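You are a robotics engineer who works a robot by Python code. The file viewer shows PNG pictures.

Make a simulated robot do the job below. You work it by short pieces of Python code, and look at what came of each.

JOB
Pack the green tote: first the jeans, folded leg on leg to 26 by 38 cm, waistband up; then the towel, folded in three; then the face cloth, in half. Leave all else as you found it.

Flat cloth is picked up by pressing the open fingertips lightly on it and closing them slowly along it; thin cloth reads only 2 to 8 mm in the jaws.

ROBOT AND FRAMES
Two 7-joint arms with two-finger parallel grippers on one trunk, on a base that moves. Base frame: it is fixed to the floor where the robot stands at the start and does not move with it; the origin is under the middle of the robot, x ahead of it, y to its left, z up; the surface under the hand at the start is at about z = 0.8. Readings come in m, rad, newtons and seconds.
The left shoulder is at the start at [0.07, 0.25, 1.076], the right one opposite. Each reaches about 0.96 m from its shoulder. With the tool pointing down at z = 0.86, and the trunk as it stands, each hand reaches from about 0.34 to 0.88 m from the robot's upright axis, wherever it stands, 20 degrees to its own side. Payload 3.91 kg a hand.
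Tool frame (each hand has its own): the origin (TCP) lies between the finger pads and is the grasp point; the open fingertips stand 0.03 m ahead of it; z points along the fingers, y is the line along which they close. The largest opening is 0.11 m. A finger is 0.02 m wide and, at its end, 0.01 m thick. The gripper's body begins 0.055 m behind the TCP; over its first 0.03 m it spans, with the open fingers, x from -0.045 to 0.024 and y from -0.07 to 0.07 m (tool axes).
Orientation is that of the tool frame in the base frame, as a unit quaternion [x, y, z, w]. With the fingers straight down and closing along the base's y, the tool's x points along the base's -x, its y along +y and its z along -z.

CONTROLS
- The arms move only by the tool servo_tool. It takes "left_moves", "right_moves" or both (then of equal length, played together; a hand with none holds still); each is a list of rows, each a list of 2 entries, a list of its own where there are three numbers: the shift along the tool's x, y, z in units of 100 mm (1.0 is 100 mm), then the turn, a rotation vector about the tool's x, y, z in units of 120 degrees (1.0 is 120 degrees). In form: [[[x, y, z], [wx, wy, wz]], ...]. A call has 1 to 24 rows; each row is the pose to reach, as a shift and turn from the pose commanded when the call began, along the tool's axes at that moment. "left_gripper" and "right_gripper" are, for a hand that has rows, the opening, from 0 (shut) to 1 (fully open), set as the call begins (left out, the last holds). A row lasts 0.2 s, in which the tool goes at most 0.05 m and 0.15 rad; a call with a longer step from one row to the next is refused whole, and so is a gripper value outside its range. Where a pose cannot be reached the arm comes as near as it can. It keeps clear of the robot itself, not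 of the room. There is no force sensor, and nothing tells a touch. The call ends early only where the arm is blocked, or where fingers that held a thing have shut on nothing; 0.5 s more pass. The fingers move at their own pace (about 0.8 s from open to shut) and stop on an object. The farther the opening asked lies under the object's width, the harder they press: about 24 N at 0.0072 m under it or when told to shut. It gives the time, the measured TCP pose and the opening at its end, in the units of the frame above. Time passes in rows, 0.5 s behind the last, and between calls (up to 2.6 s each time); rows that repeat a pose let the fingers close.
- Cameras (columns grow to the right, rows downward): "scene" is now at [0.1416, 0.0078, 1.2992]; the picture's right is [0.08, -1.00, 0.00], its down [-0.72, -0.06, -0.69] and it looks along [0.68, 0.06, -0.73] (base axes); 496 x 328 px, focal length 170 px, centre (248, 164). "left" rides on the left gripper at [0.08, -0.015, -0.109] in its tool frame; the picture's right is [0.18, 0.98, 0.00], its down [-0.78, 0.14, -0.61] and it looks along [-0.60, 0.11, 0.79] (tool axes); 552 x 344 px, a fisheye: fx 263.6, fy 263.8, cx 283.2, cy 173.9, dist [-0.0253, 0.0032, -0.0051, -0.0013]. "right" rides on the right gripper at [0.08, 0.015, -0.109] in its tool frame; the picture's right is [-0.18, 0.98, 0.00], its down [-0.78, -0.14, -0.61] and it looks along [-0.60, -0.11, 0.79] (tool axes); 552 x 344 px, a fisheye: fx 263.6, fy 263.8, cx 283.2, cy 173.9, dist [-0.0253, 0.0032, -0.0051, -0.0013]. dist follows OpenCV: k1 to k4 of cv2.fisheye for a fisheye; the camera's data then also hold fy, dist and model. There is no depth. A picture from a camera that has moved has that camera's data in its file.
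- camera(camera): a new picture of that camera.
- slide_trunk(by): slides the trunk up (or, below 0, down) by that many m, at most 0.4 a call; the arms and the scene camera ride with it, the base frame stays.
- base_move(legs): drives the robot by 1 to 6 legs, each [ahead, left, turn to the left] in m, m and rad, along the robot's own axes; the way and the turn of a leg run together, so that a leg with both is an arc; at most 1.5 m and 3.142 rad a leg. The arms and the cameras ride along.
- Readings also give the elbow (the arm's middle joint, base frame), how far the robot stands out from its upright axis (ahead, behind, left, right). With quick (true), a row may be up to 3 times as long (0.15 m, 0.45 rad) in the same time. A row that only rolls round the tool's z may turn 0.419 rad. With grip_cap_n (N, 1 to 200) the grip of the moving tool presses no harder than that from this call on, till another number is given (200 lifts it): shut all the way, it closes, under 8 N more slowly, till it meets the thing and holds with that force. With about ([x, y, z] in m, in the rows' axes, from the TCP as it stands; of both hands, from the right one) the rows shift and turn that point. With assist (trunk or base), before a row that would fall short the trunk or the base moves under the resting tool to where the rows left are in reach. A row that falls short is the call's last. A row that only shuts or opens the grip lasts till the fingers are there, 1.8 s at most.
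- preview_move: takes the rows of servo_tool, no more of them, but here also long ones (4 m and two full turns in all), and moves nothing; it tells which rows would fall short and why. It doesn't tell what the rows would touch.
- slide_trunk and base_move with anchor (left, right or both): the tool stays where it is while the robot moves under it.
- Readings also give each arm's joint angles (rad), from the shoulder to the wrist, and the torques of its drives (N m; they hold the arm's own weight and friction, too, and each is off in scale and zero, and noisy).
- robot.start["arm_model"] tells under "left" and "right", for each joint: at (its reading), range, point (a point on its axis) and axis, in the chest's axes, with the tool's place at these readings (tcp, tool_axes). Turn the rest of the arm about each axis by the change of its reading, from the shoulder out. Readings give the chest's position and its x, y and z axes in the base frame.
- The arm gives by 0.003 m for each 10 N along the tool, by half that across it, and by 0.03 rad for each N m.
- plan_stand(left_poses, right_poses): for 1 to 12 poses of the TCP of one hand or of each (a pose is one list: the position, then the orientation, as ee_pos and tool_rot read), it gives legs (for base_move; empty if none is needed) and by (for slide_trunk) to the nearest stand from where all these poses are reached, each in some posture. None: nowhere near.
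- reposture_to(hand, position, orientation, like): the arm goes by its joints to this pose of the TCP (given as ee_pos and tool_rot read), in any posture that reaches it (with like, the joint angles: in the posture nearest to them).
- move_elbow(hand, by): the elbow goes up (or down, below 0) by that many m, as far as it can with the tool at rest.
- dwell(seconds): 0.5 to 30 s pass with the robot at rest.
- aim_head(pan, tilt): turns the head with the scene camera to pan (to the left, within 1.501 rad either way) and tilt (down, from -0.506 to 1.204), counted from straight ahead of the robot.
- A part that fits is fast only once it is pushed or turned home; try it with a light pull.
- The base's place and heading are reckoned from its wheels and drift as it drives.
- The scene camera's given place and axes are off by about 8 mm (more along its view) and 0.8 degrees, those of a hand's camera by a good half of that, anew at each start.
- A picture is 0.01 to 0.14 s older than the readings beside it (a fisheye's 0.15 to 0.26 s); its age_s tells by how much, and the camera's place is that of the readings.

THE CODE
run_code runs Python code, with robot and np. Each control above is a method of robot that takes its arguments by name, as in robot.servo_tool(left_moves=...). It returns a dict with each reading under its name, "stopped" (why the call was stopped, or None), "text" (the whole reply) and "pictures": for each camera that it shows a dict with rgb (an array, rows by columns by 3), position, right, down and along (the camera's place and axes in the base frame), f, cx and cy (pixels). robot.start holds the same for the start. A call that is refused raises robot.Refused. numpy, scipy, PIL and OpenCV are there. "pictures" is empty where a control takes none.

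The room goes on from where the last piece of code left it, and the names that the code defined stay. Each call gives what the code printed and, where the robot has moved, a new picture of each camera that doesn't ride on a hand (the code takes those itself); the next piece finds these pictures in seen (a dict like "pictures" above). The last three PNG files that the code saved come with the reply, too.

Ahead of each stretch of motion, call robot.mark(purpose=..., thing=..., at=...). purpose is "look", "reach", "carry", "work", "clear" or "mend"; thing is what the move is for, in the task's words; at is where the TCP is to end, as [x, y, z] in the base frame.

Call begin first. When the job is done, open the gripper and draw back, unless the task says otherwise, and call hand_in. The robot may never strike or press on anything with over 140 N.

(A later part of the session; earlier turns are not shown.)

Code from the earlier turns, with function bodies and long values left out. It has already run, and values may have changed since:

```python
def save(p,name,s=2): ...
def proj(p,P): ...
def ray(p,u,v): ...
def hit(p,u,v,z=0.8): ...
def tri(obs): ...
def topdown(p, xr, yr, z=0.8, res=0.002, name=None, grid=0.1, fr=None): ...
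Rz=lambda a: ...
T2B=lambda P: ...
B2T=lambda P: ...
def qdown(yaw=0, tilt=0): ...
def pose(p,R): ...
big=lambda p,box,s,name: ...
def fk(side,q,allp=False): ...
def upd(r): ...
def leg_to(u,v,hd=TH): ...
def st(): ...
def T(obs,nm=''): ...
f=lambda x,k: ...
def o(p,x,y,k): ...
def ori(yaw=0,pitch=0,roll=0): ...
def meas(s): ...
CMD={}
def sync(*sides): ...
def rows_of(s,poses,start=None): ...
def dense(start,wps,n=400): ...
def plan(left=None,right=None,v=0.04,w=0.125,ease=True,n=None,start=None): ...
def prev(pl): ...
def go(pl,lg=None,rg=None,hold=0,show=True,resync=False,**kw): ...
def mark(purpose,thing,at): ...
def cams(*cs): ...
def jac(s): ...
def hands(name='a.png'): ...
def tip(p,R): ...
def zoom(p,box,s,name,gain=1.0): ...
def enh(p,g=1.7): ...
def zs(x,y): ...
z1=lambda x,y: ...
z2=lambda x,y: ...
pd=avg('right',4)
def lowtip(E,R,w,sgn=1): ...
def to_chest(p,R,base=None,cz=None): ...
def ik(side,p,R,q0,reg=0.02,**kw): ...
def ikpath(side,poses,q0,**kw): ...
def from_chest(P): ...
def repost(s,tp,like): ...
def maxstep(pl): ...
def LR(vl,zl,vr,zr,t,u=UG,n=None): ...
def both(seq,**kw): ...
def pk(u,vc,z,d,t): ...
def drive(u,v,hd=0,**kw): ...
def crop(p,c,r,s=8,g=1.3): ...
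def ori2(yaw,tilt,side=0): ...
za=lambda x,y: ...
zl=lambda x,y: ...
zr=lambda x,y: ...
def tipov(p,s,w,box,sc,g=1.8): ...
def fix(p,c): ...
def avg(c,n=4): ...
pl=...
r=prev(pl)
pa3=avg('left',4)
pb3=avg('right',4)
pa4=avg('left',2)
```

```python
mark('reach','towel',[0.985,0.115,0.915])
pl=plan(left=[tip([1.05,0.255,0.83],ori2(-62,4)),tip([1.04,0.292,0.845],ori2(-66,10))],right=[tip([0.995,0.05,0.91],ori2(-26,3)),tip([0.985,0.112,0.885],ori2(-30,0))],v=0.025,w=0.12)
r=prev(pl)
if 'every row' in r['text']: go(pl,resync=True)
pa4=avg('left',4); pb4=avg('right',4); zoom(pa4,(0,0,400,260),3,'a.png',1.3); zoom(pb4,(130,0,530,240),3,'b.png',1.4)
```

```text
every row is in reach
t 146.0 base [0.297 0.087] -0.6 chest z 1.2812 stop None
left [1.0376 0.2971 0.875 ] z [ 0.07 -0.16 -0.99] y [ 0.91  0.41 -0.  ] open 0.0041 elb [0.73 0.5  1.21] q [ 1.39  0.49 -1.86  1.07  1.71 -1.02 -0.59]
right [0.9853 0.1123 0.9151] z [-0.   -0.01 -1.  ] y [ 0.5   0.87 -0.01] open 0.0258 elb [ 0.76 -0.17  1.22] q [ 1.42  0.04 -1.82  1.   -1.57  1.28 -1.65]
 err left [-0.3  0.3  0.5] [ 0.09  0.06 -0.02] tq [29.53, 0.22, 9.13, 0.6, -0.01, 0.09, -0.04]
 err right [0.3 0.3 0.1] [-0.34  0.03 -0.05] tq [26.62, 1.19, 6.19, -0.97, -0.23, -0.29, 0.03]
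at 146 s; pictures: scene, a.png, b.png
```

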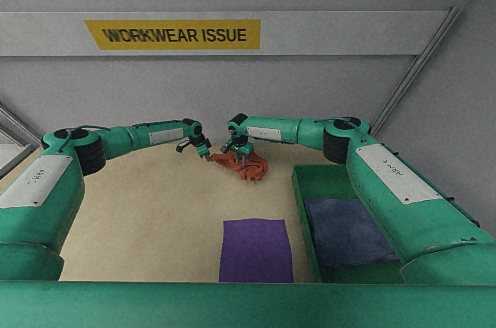

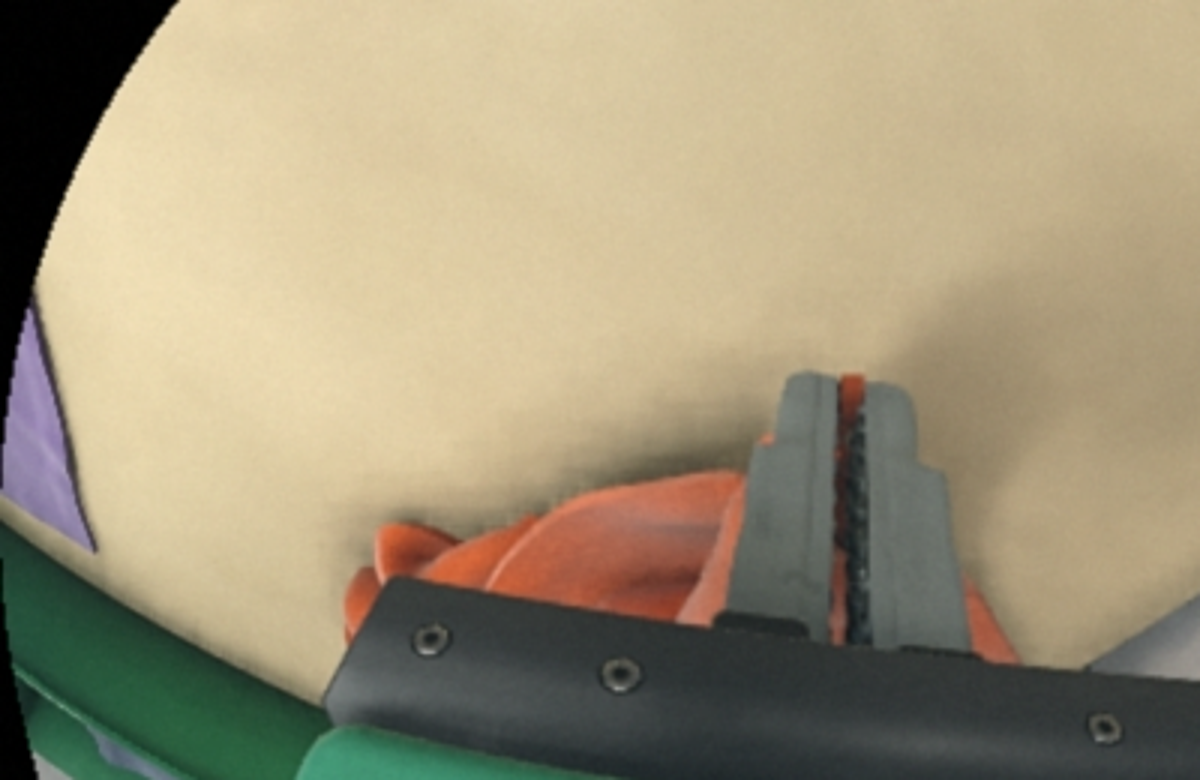

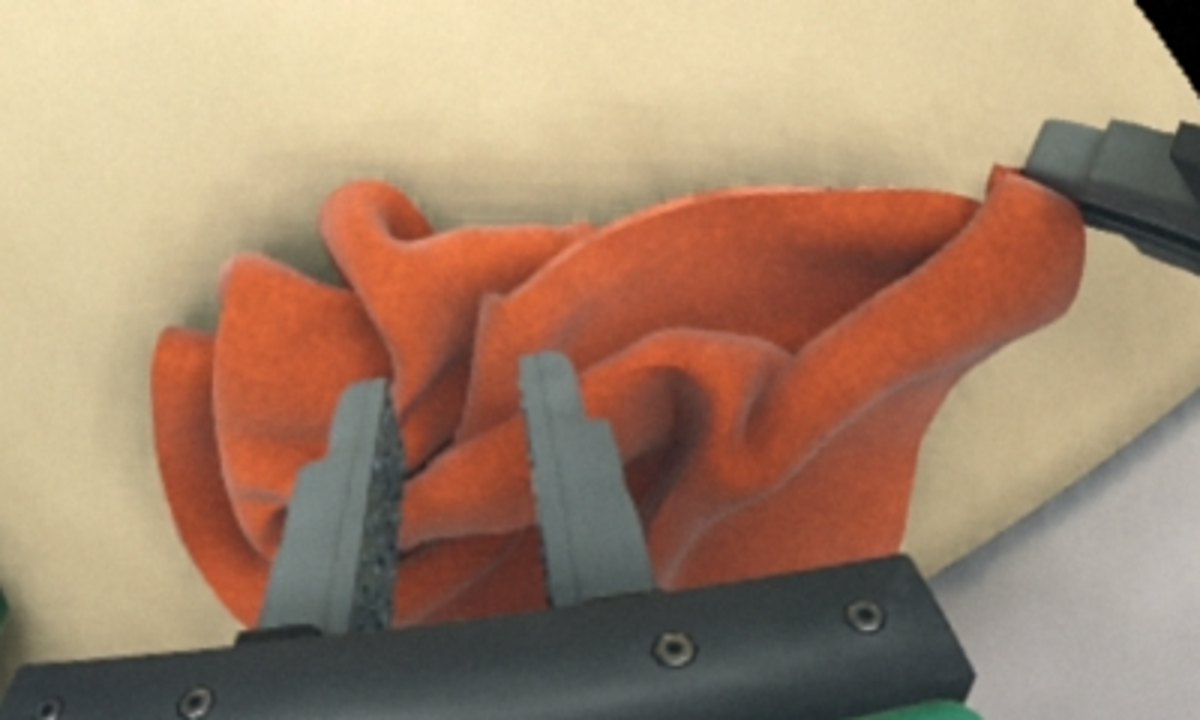

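```python
z4=lambda x,y:(pb4,130+f(x,3),f(y,3))
for z in (0.81,0.82,0.83,0.84): print(z,B2T(hit(*z4(486,294),z)).round(4))
T([z4(486,294),zr(868,50),zl(330,312)],'tab')
T([z4(486,294),(pb3,160+f(655,3),f(12,3))],'tab')
T([z4(400,412),(pb3,160+f(560,3),f(103,3))],'fold point')
zoom(pb4,(240,60,360,160),10,'a.png',1.3)
topdown(enh(pb4,1.3),(0.92,1.08),(0.04,0.22),fr=T2B,res=0.0003,grid=0.02,z=0.824,name='c.png');
```

```text
0.81 [0.9931 0.1151 0.81  ]
0.82 [0.9899 0.1175 0.82  ]
0.83 [0.9867 0.1199 0.83  ]
0.84 [0.9834 0.1223 0.84  ]
tab [0.9931 0.1165 0.8229] [array([1.5, 4.8]), array([ 1.7, -1.4]), array([-1.1, -2.3])]
tab [0.9903 0.1175 0.8198] [array([0.3, 0.3]), array([-0.2, -0.3])]
fold point [1.0009 0.0769 0.8272] [array([0.8, 0.8]), array([-0.7, -0.9])]
at 146 s; pictures: a.png, c.png
```

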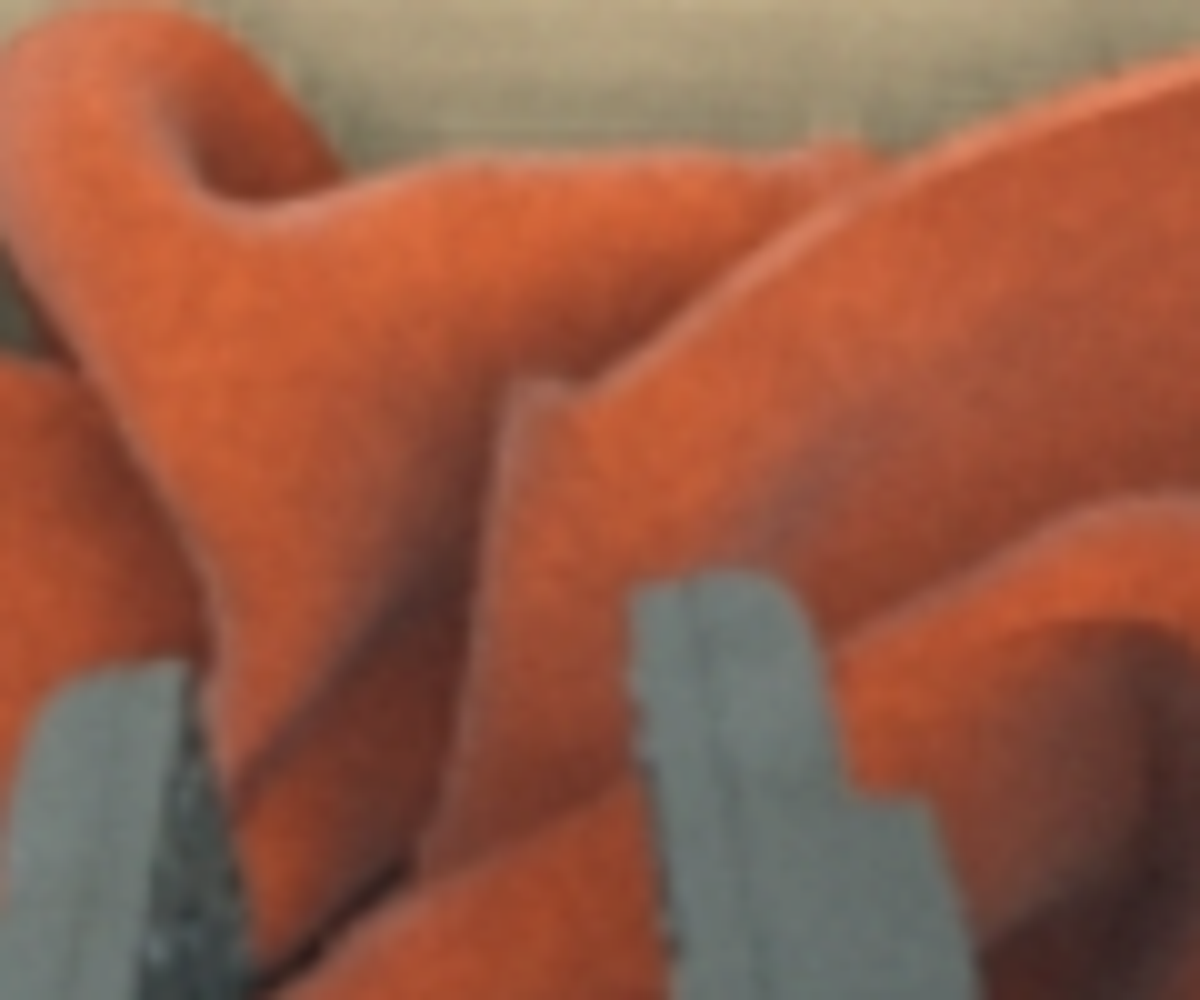

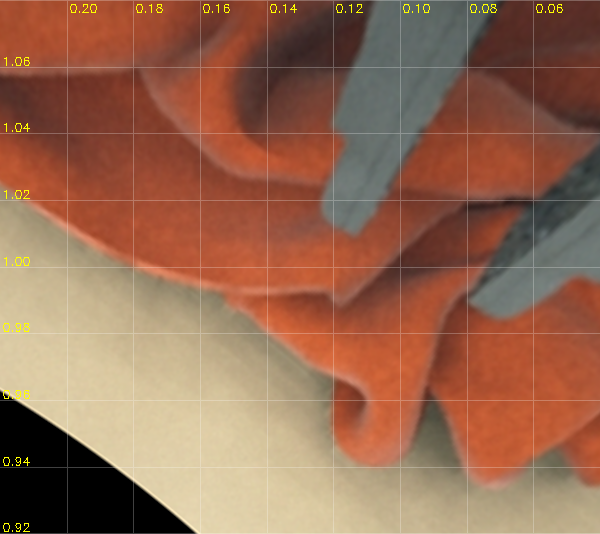

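```python
mark('work','towel',[0.975,0.385,1.0])
pl=plan(left=[tip([1.01,0.335,0.91],ori2(-72,14)),tip([0.98,0.38,0.97],ori2(-80,20))],v=0.03,w=0.12)
r=prev(pl)
if 'every row' in r['text']: go(pl,resync=True)
pa5=avg('left',4); pb5=avg('right',4); zoom(pa5,(0,0,552,344),2,'a.png',1.3); zoom(pb5,(130,0,552,240),3,'b.png',1.4)
ps=avg('scene',4); zoom(ps,(160,100,290,200),10,'c.png',1.3)
```

```text
every row is in reach
t 147.9 base [0.297 0.087] -0.6 chest z 1.2805 stop None
left [0.9776 0.391  0.9981] z [ 0.06 -0.34 -0.94] y [0.99 0.17 0.  ] open 0.0037 elb [0.64 0.63 1.26] q [ 1.5   0.88 -1.73  1.43  1.84 -1.13 -0.93]
right [0.9853 0.1126 0.9152] z [-0.   -0.01 -1.  ] y [ 0.5   0.87 -0.01] open 0.0258 elb [ 0.76 -0.17  1.22] q [ 1.42  0.05 -1.82  1.   -1.57  1.28 -1.65]
 err left [-0.6  0.8 -0.1] [-0.22 -0.23 -0.27] tq [24.65, -0.14, 10.66, 1.05, 0.36, 0.05, -0.03]
at 148 s; pictures: scene, a.png, b.png, c.png
```

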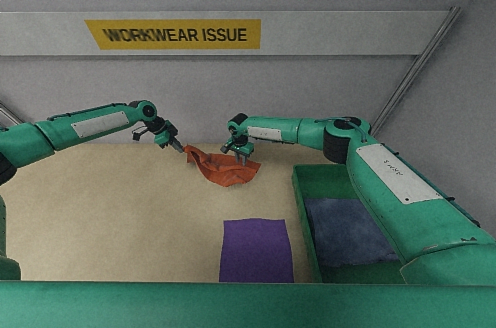

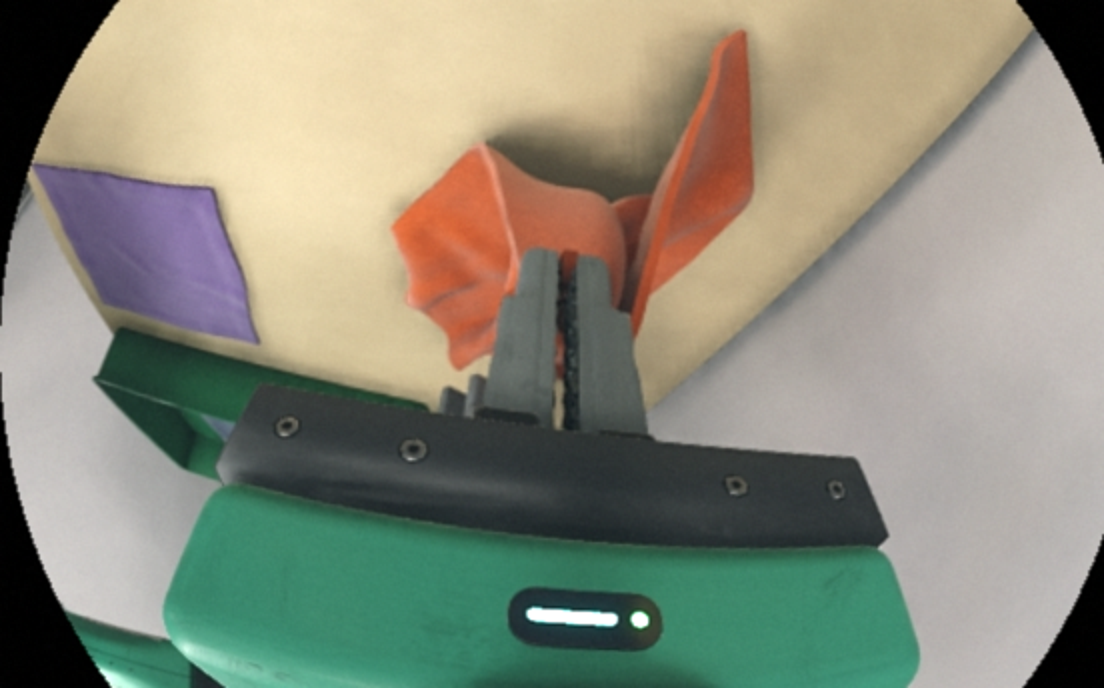

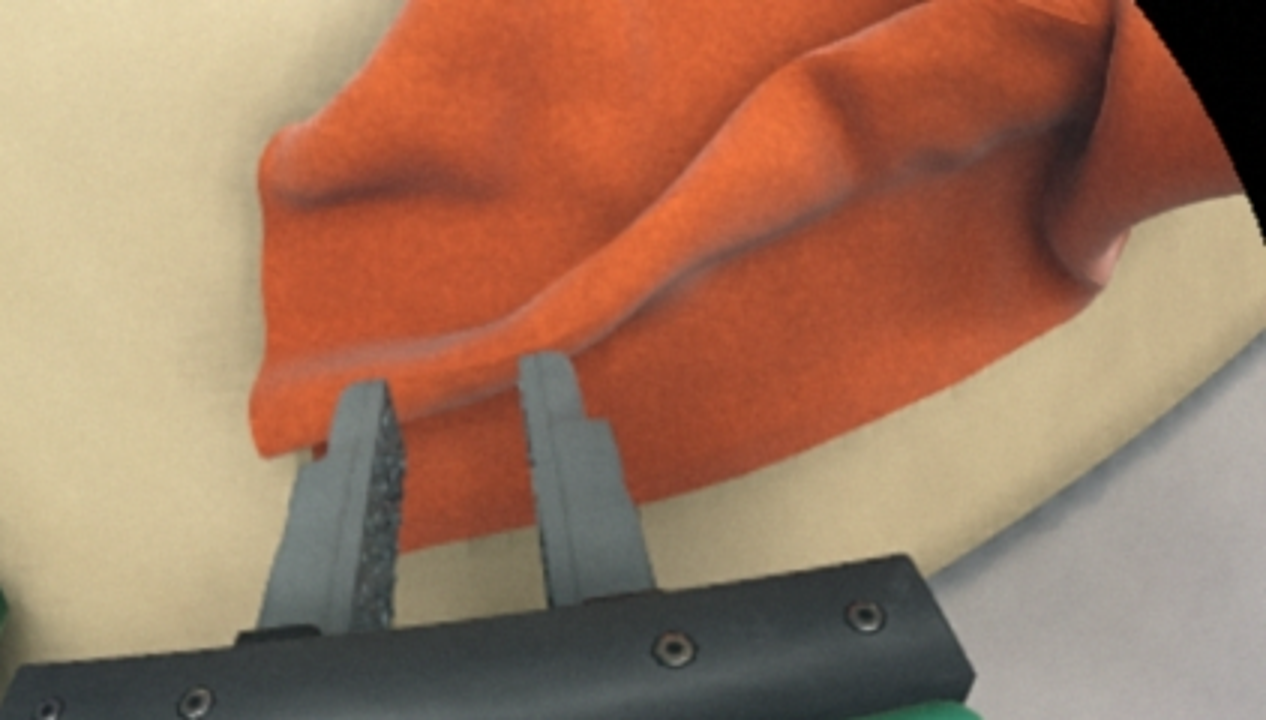

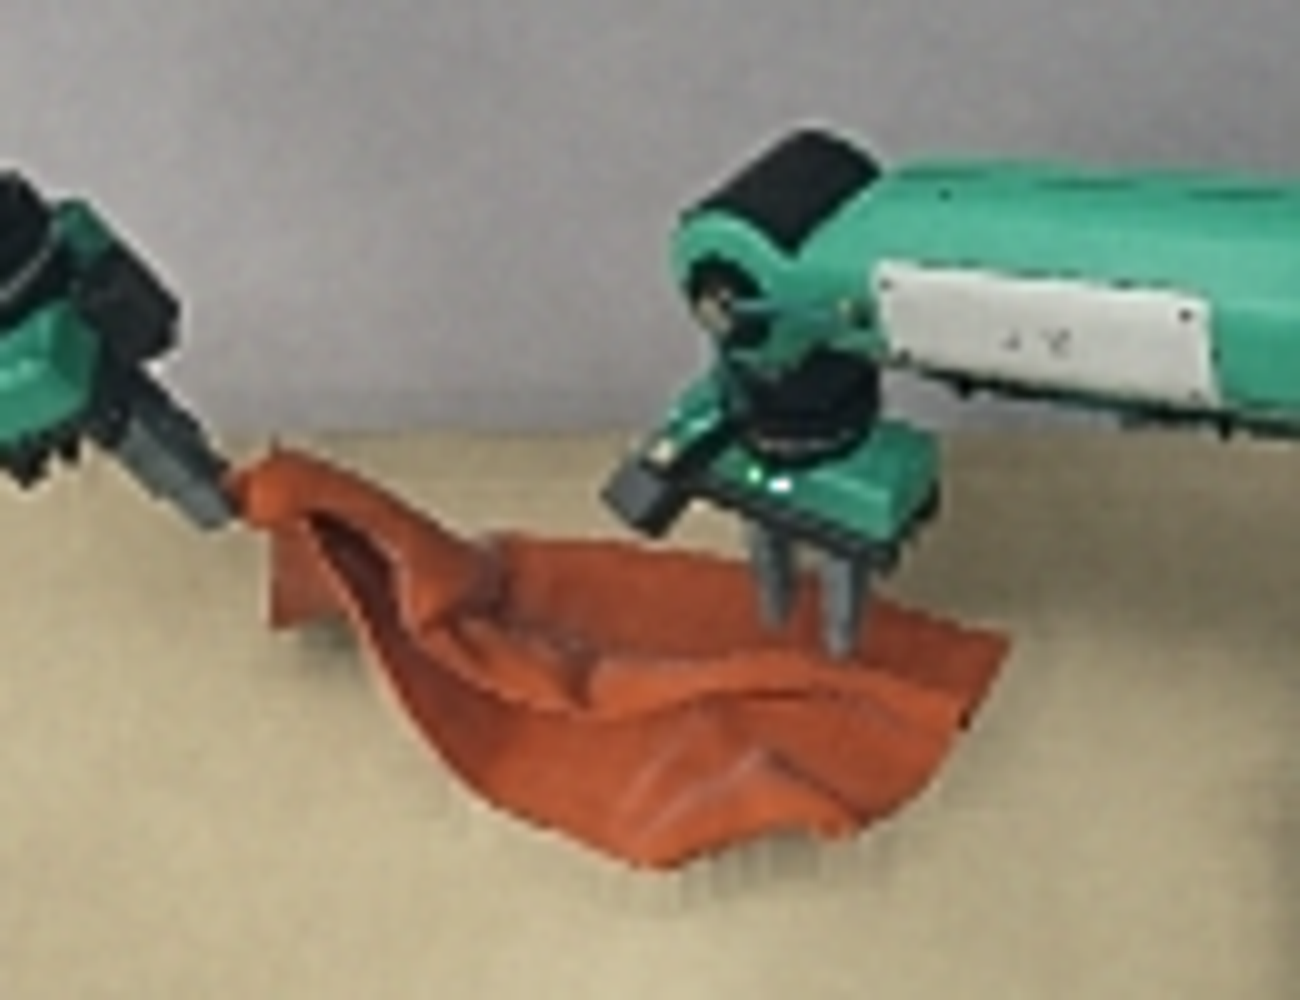

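```python
zs=lambda x,y:(ps,160+f(x,10),100+f(y,10))
T([zs(660,868),o(pa5,393,228,2)],'near A')
T([zs(480,790),o(pa5,483,143,2)],'near B')
T([zs(272,628),o(pa5,745,32,2)],'flap corner')
T([zs(850,835),o(pa5,410,303,2),(pb5,130+f(265,3),f(155,3))],'near right')
T([zs(965,720),o(pa5,457,368,2),(pb5,130+f(262,3),f(455,3))],'right ridge')
print('far right',B2T(hit(*zs(1012,635),0.803)))
T([zs(495,537),(pb5,130+f(1105,3),f(288,3))],'far left')
topdown(enh(ps,1.3),(0.8,1.2),(-0.1,0.5),fr=T2B,res=0.0007,grid=0.05,z=0.803,name='c.png');
zoom(pa5,(170,0,410,200),6,'a.png',1.2)
```

```text
near A [0.901  0.193  0.8036] [array([-0.5,  0.8]), array([1.7, 2.4])]
near B [0.9505 0.2888 0.7999] [array([-0.6,  0.9]), array([2.3, 3.6])]
flap corner [1.0652 0.4212 0.7943] [array([-0.7,  1. ]), array([2.9, 5. ])]
near right [0.9218 0.0977 0.8021] [array([0.2, 0.6]), array([0. , 1.7]), array([ 3.5, -0.9])]
right ridge [0.9812 0.0376 0.8234] [array([ 0.4, -0.1]), array([0.5, 1.5]), array([ 1.5, -5.1])]
far right [1.05572829 0.01023816 0.803     ]
far left [1.1078 0.2949 0.8269] [array([0. , 0.3]), array([1. , 1.2])]
at 148 s; pictures: c.png, a.png
```

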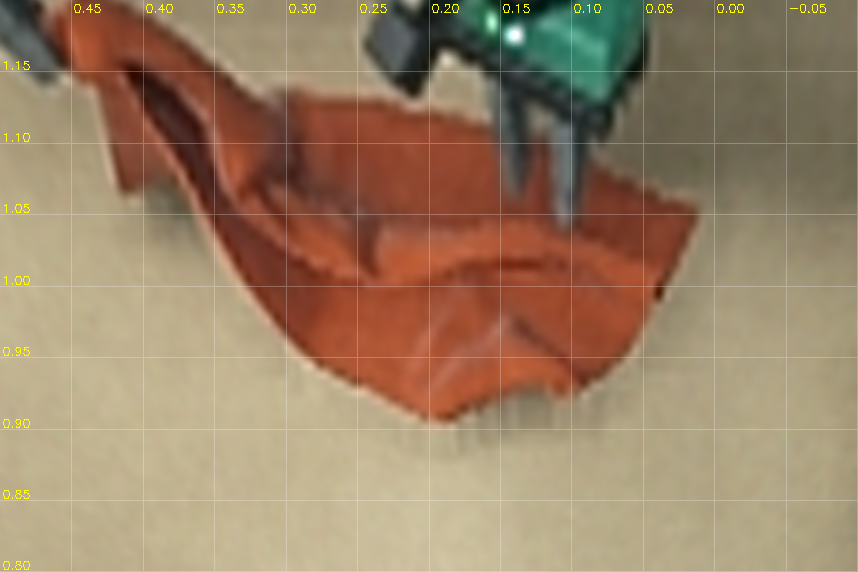

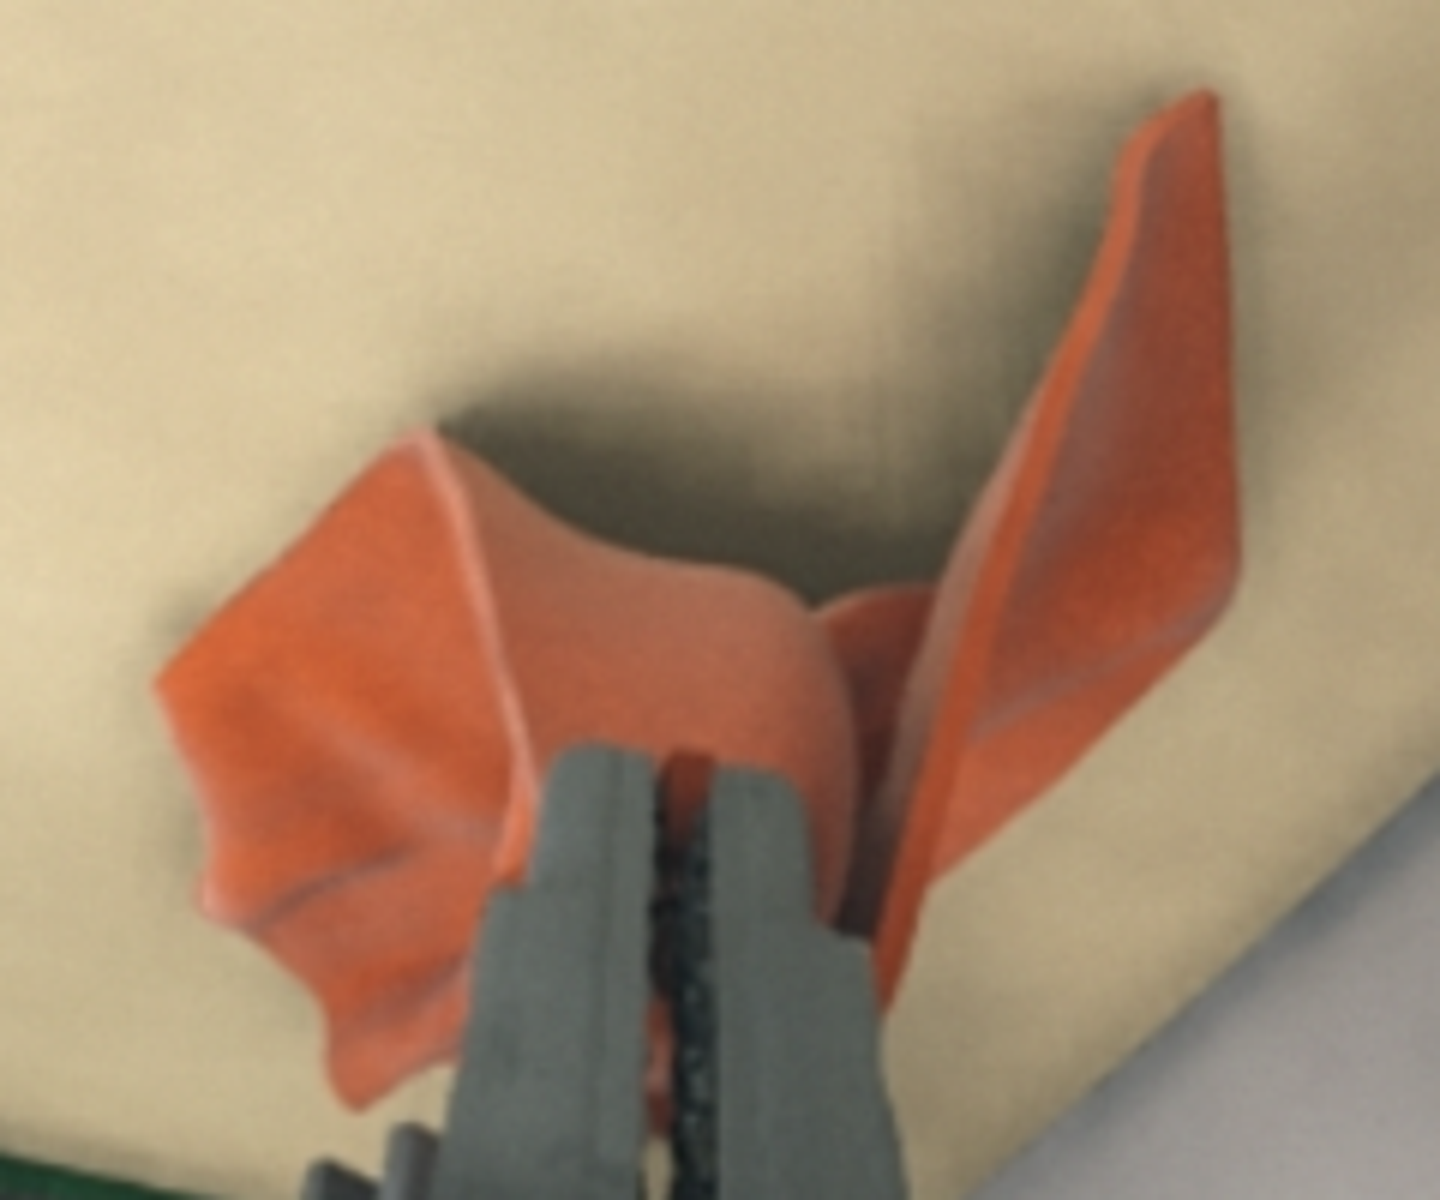

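```python
mark('reach','towel',[0.895,0.185,0.91])
pl=plan(right=[tip([0.93,0.145,0.895],ori2(-50,0)),tip([0.895,0.185,0.875],ori2(-70,0))],v=0.03,w=0.13)
r=prev(pl)
if 'every row' in r['text']: go(pl,rg=0.045,resync=True)
pb6=avg('right',4); zoom(pb6,(60,0,552,260),3,'a.png',1.3)
topdown(enh(pb6,1.3),(0.82,1.15),(0.0,0.42),fr=T2B,res=0.0005,grid=0.05,z=0.803,name='c.png');
```

```text
every row is in reach
t 150.9 base [0.297 0.087] -0.6 chest z 1.2805 stop None
left [0.9777 0.3909 0.9976] z [ 0.06 -0.34 -0.94] y [0.99 0.17 0.  ] open 0.0037 elb [0.64 0.63 1.26] q [ 1.5   0.88 -1.73  1.43  1.84 -1.13 -0.93]
right [0.8958 0.1846 0.9051] z [-0.  0. -1.] y [ 0.94  0.34 -0.  ] open 0.0449 elb [ 0.76 -0.14  1.21] q [ 1.41 -0.01 -1.84  1.22 -1.63  1.26 -0.67]
 err right [ 0.8 -0.4  0.1] [ 0.05  0.1  -0.  ] tq [24.17, 0.72, 7.47, -0.21, -0.13, -0.1, 0.0]
at 151 s; pictures: scene, a.png, c.png
```

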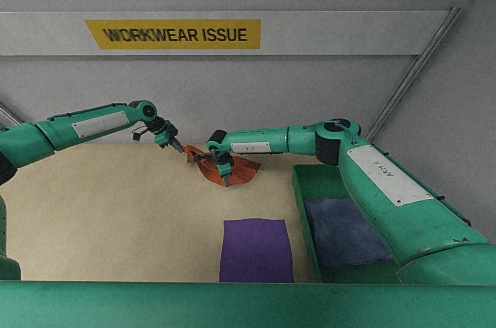

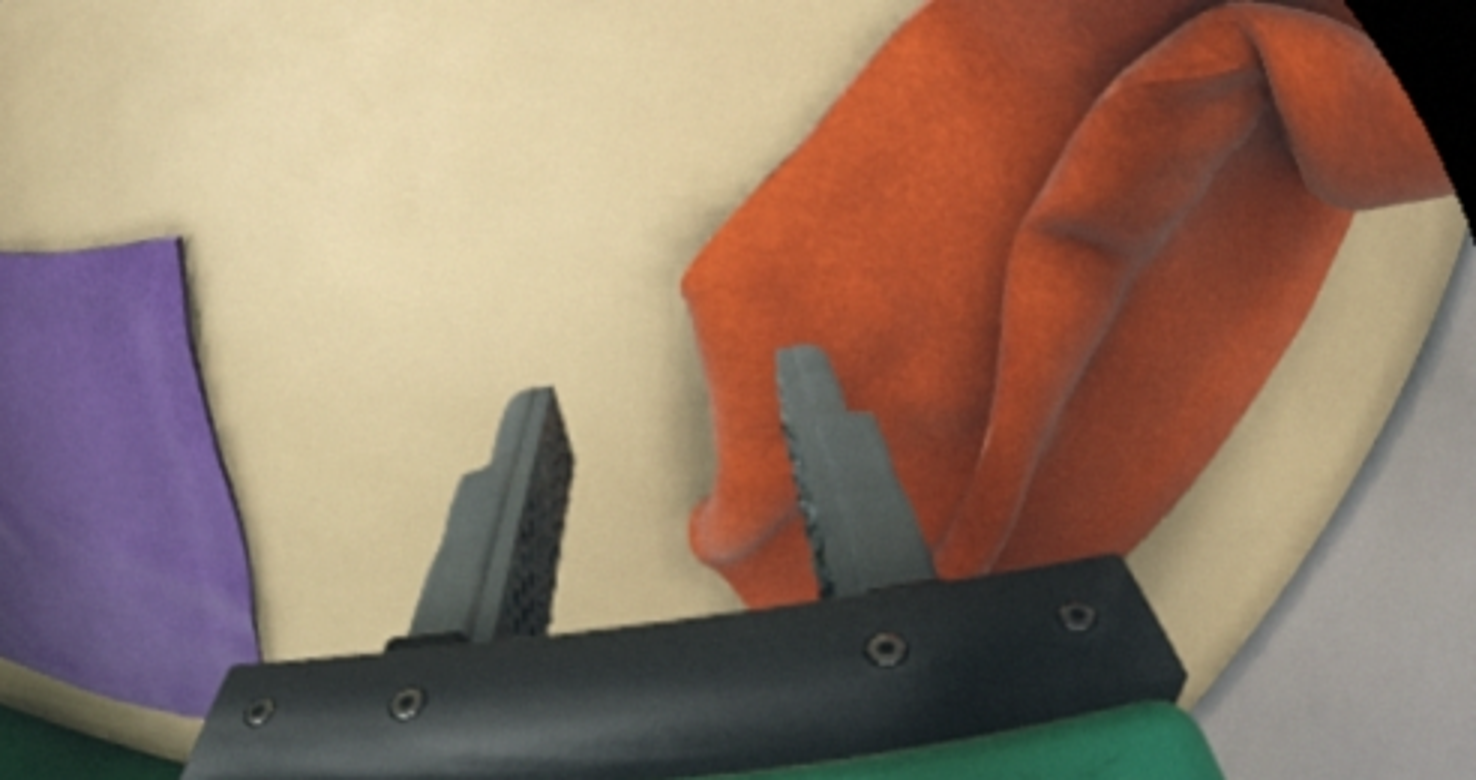

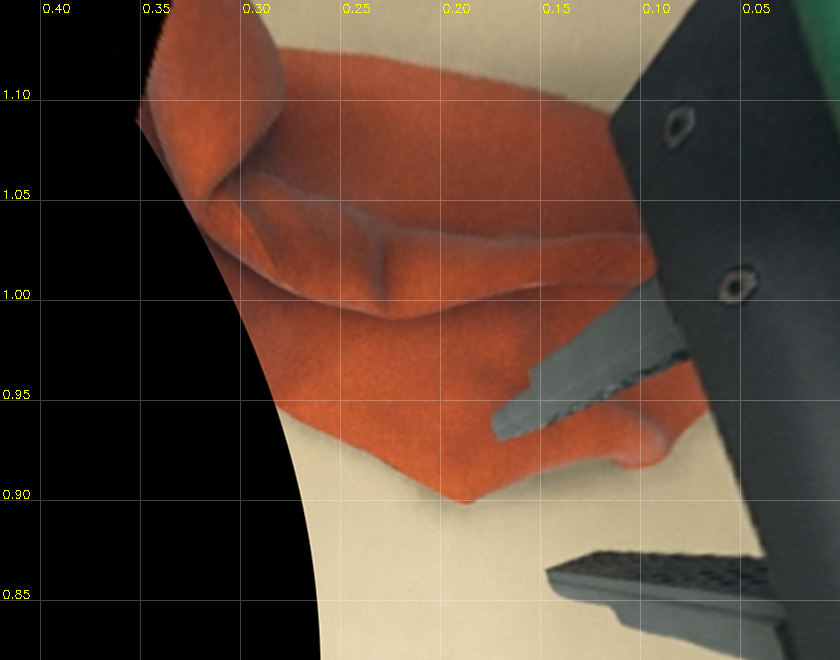

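```python
mark('reach','towel',[0.896,0.185,0.905])
drive(0.25,0.50,0,anchor='both')
mark('reach','towel',[0.98,0.33,0.95])
pl=plan(left=[tip([0.90,0.43,0.95],ori2(-70,14)),tip([0.80,0.47,0.90],ori2(-60,8))],right=[tip([0.93,0.21,0.93],ori2(-50,0)),tip([0.98,0.29,0.94],ori2(-30,0))],v=0.03,w=0.13)
r=prev(pl)
if 'every row' in r['text']: go(pl,resync=True)
ps=avg('scene',4); save(ps,'a.png',3); pb6=avg('right',4); zoom(pb6,(0,0,552,344),2,'b.png',1.3)
topdown(enh(ps,1.3),(0.7,1.2),(-0.05,0.6),fr=T2B,res=0.0007,grid=0.05,z=0.803,name='c.png');
```

```text
t 159.8 base [0.249 0.492] 0.1 chest z 1.2811 stop None
left [0.9763 0.3803 0.9977] z [ 0.07 -0.33 -0.94] y [0.98 0.18 0.01] open 0.0037 elb [0.72 0.72 1.25] q [ 1.49 -0.01 -1.74  0.9   1.79 -1.08 -0.55]
right [0.8941 0.1749 0.9045] z [-0.  0. -1.] y [ 0.94  0.34 -0.  ] open 0.0449 elb [ 0.62 -0.03  1.25] q [ 1.48  0.78 -1.91  1.46 -1.6   1.16 -1.22]
out [0.78, 0.29, 0.31, 0.6]
every row is in reach
t 162.8 base [0.249 0.492] 0.1 chest z 1.2794 stop None
left [0.7971 0.4755 0.93  ] z [ 0.07 -0.12 -0.99] y [ 0.87  0.5  -0.  ] open 0.0037 elb [0.71 0.83 1.27] q [ 1.58  0.26 -2.    1.68  1.47 -1.01  0.4 ]
right [0.9795 0.2924 0.971 ] z [ 0.  0. -1.] y [0.5  0.87 0.  ] open 0.0449 elb [0.69 0.08 1.26] q [ 1.52  0.47 -1.81  1.16 -1.5   1.31 -1.92]
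 err left [-0.8  1.9  0.3] [-0.    0.05  0.  ] tq [26.86, 0.23, 9.99, 1.53, 0.08, 0.09, 0.01]
 err right [-0.5  2.4  1. ] [ 0.11 -0.01 -0.05] tq [26.47, 1.97, 7.24, -1.53, -0.18, -0.23, 0.01]
at 163 s; pictures: scene, a.png, b.png, c.png
```

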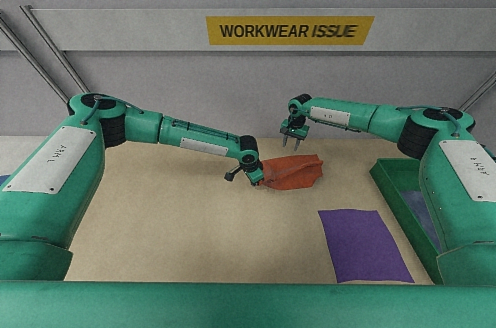

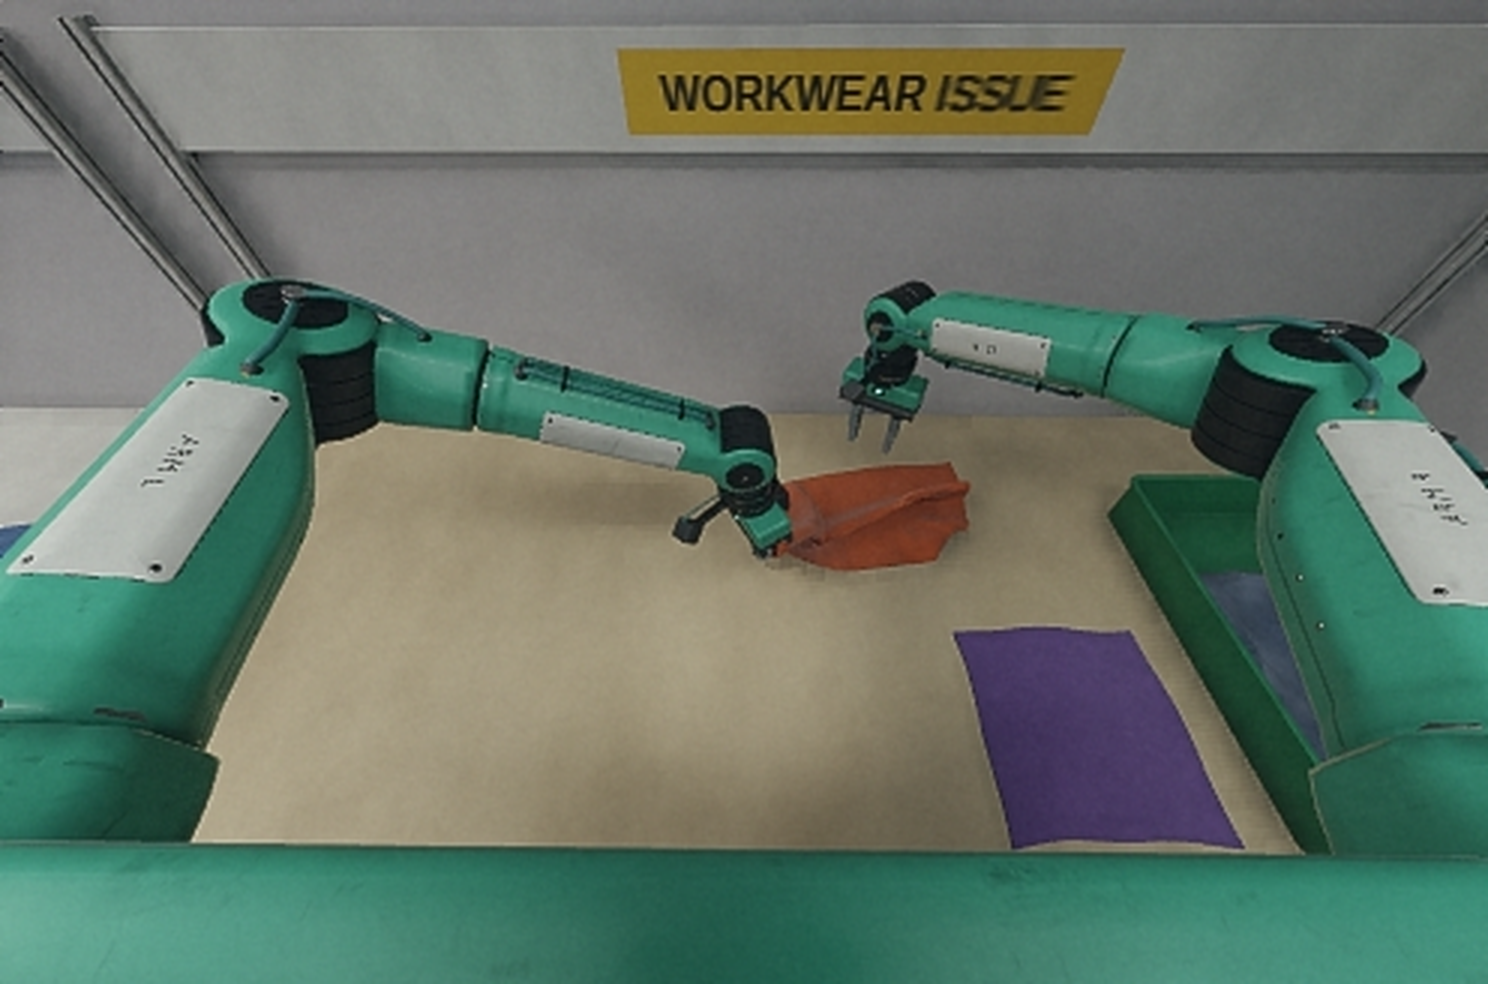

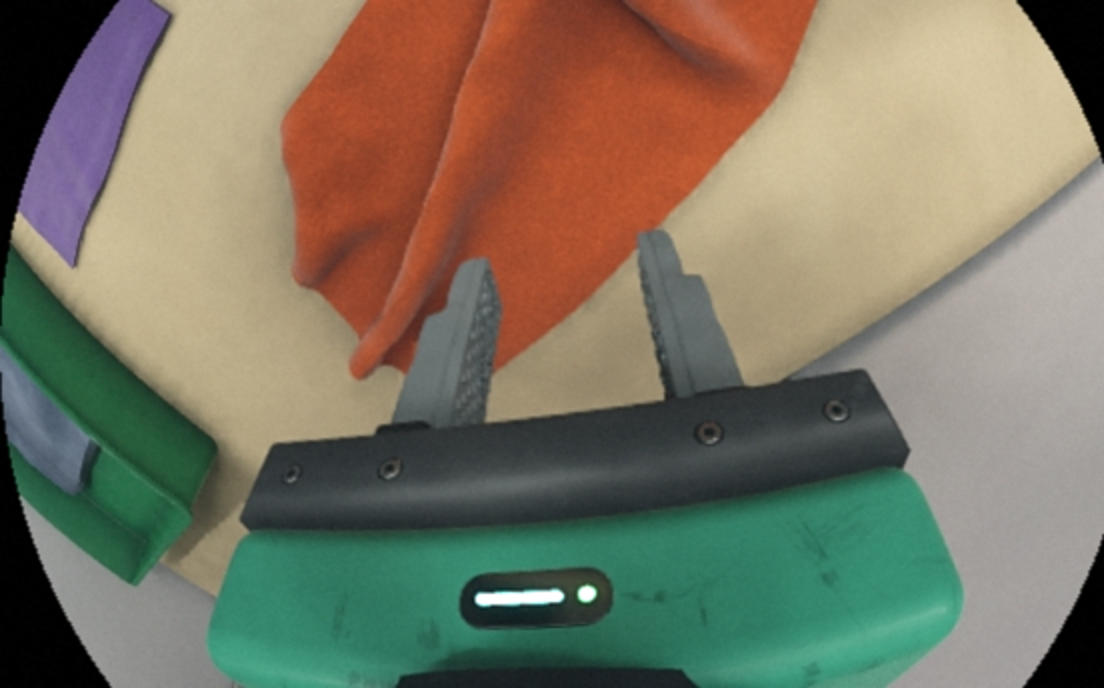

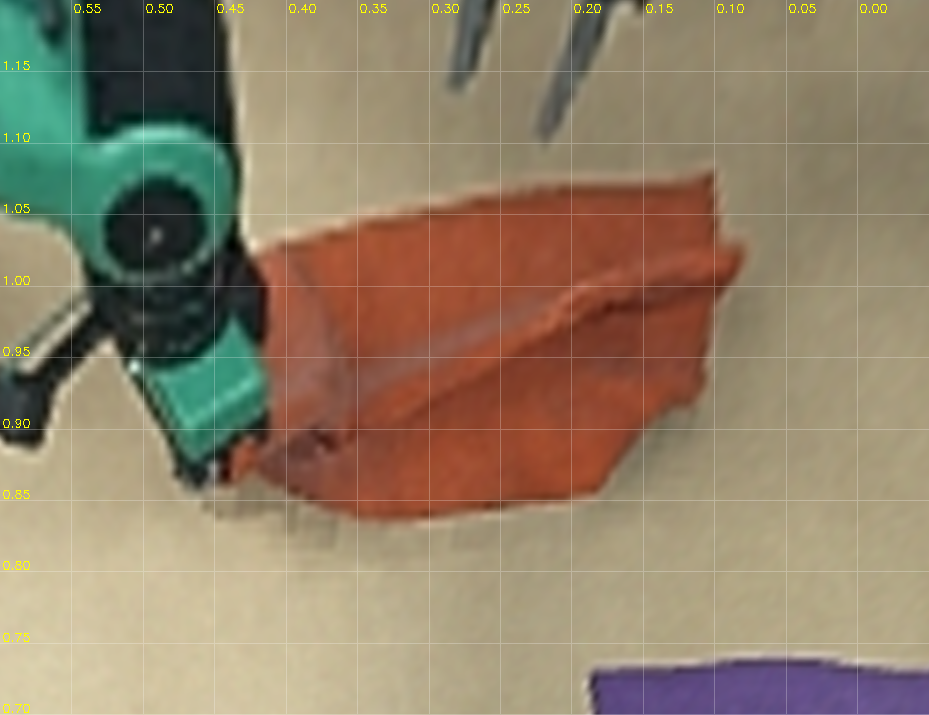

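```python
pa6=avg('left',4); zoom(pa6,(0,0,552,344),2,'a.png',1.3)
topdown(enh(pa6,1.3),(0.7,1.2),(0.1,0.7),fr=T2B,res=0.0007,grid=0.05,z=0.803,name='c.png');
```

```text
at 163 s; pictures: a.png, c.png
```

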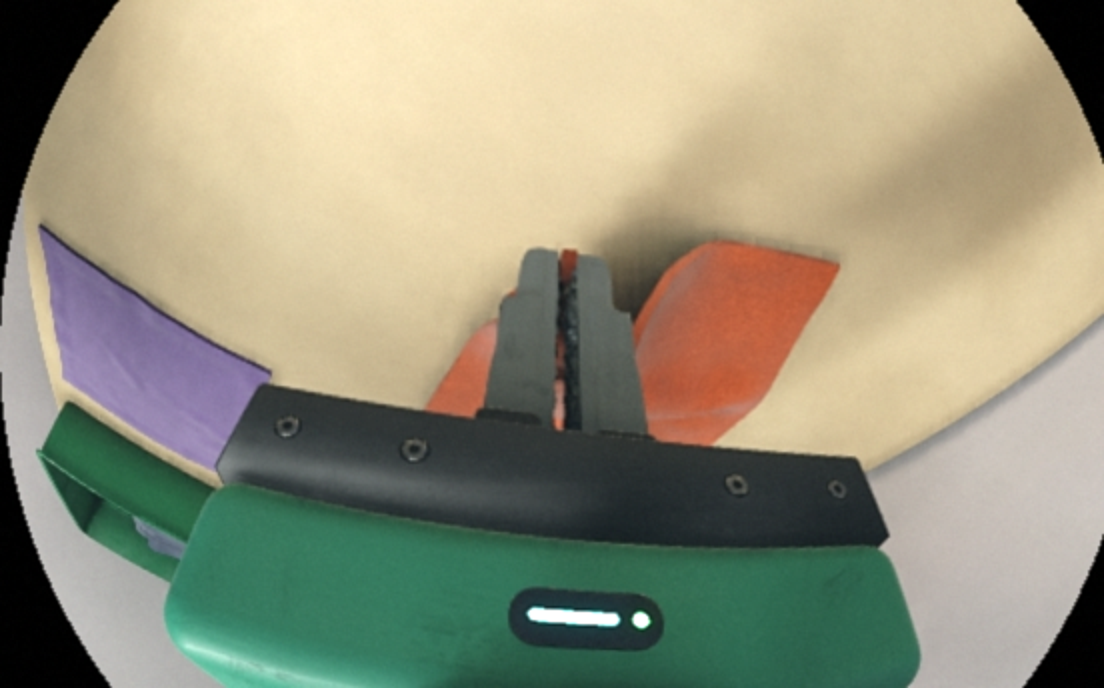

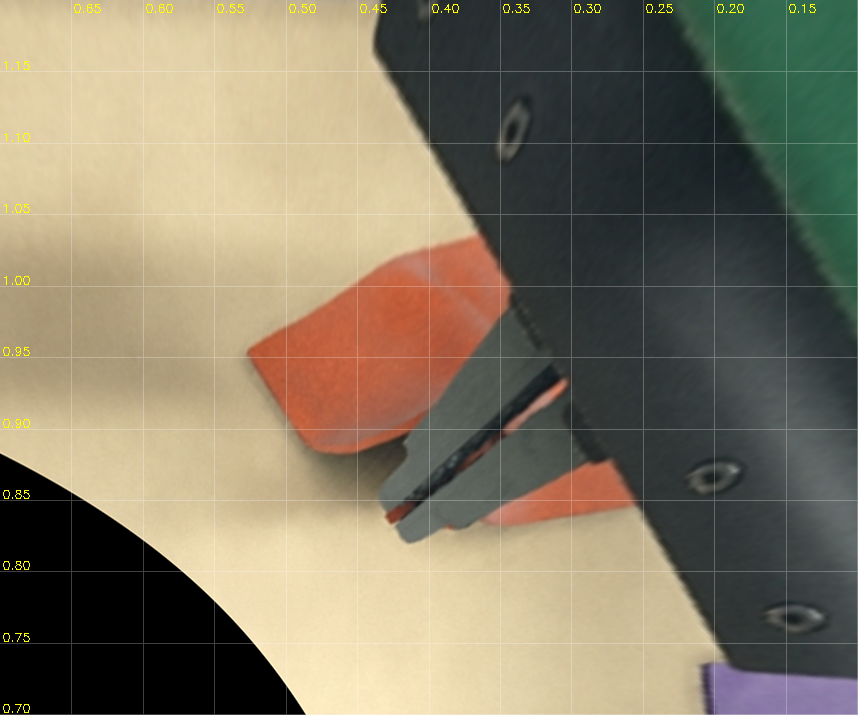

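```python
mark('reach','towel',[0.95,0.51,0.89])
pl=plan(left=[tip([0.765,0.455,0.895],ori2(-55,3)),tip([0.74,0.44,0.885],ori2(-50,0))],right=[tip([0.965,0.42,0.925],ori2(-20,0)),tip([0.945,0.505,0.865],ori2(-8,0))],v=0.035,w=0.13)
r=prev(pl)
if 'every row' in r['text']: go(pl,rg=0.042,resync=True)
pb6=avg('right',4); zoom(pb6,(0,0,552,344),2,'b.png',1.3)
topdown(enh(pb6,1.3),(0.82,1.08),(0.33,0.63),fr=T2B,res=0.0004,grid=0.02,z=0.803,name='c.png');
```

```text
every row is in reach
t 165.1 base [0.249 0.492] 0.1 chest z 1.2833 stop None
left [0.7401 0.4398 0.9151] z [ 0. -0. -1.] y [ 0.77  0.64 -0.  ] open 0.0037 elb [0.72 0.78 1.27] q [ 1.55  0.13 -2.01  1.69  1.48 -1.13  0.71]
right [0.9445 0.5046 0.8938] z [ 0. -0. -1.] y [ 0.14  0.99 -0.  ] open 0.0418 elb [0.71 0.24 1.21] q [ 1.39  0.06 -1.84  0.96 -1.57  1.24 -2.06]
 err left [ 0.1 -0.2  0.1] [-0.14 -0.08 -0.05] tq [24.88, -0.17, 10.08, 1.59, 0.09, 0.05, -0.02]
 err right [-0.5 -0.4 -1.2] [-0.2  -0.25 -0.24] tq [26.96, 1.1, 6.26, -0.98, -0.08, -0.26, 0.02]
at 165 s; pictures: scene, b.png, c.png
```

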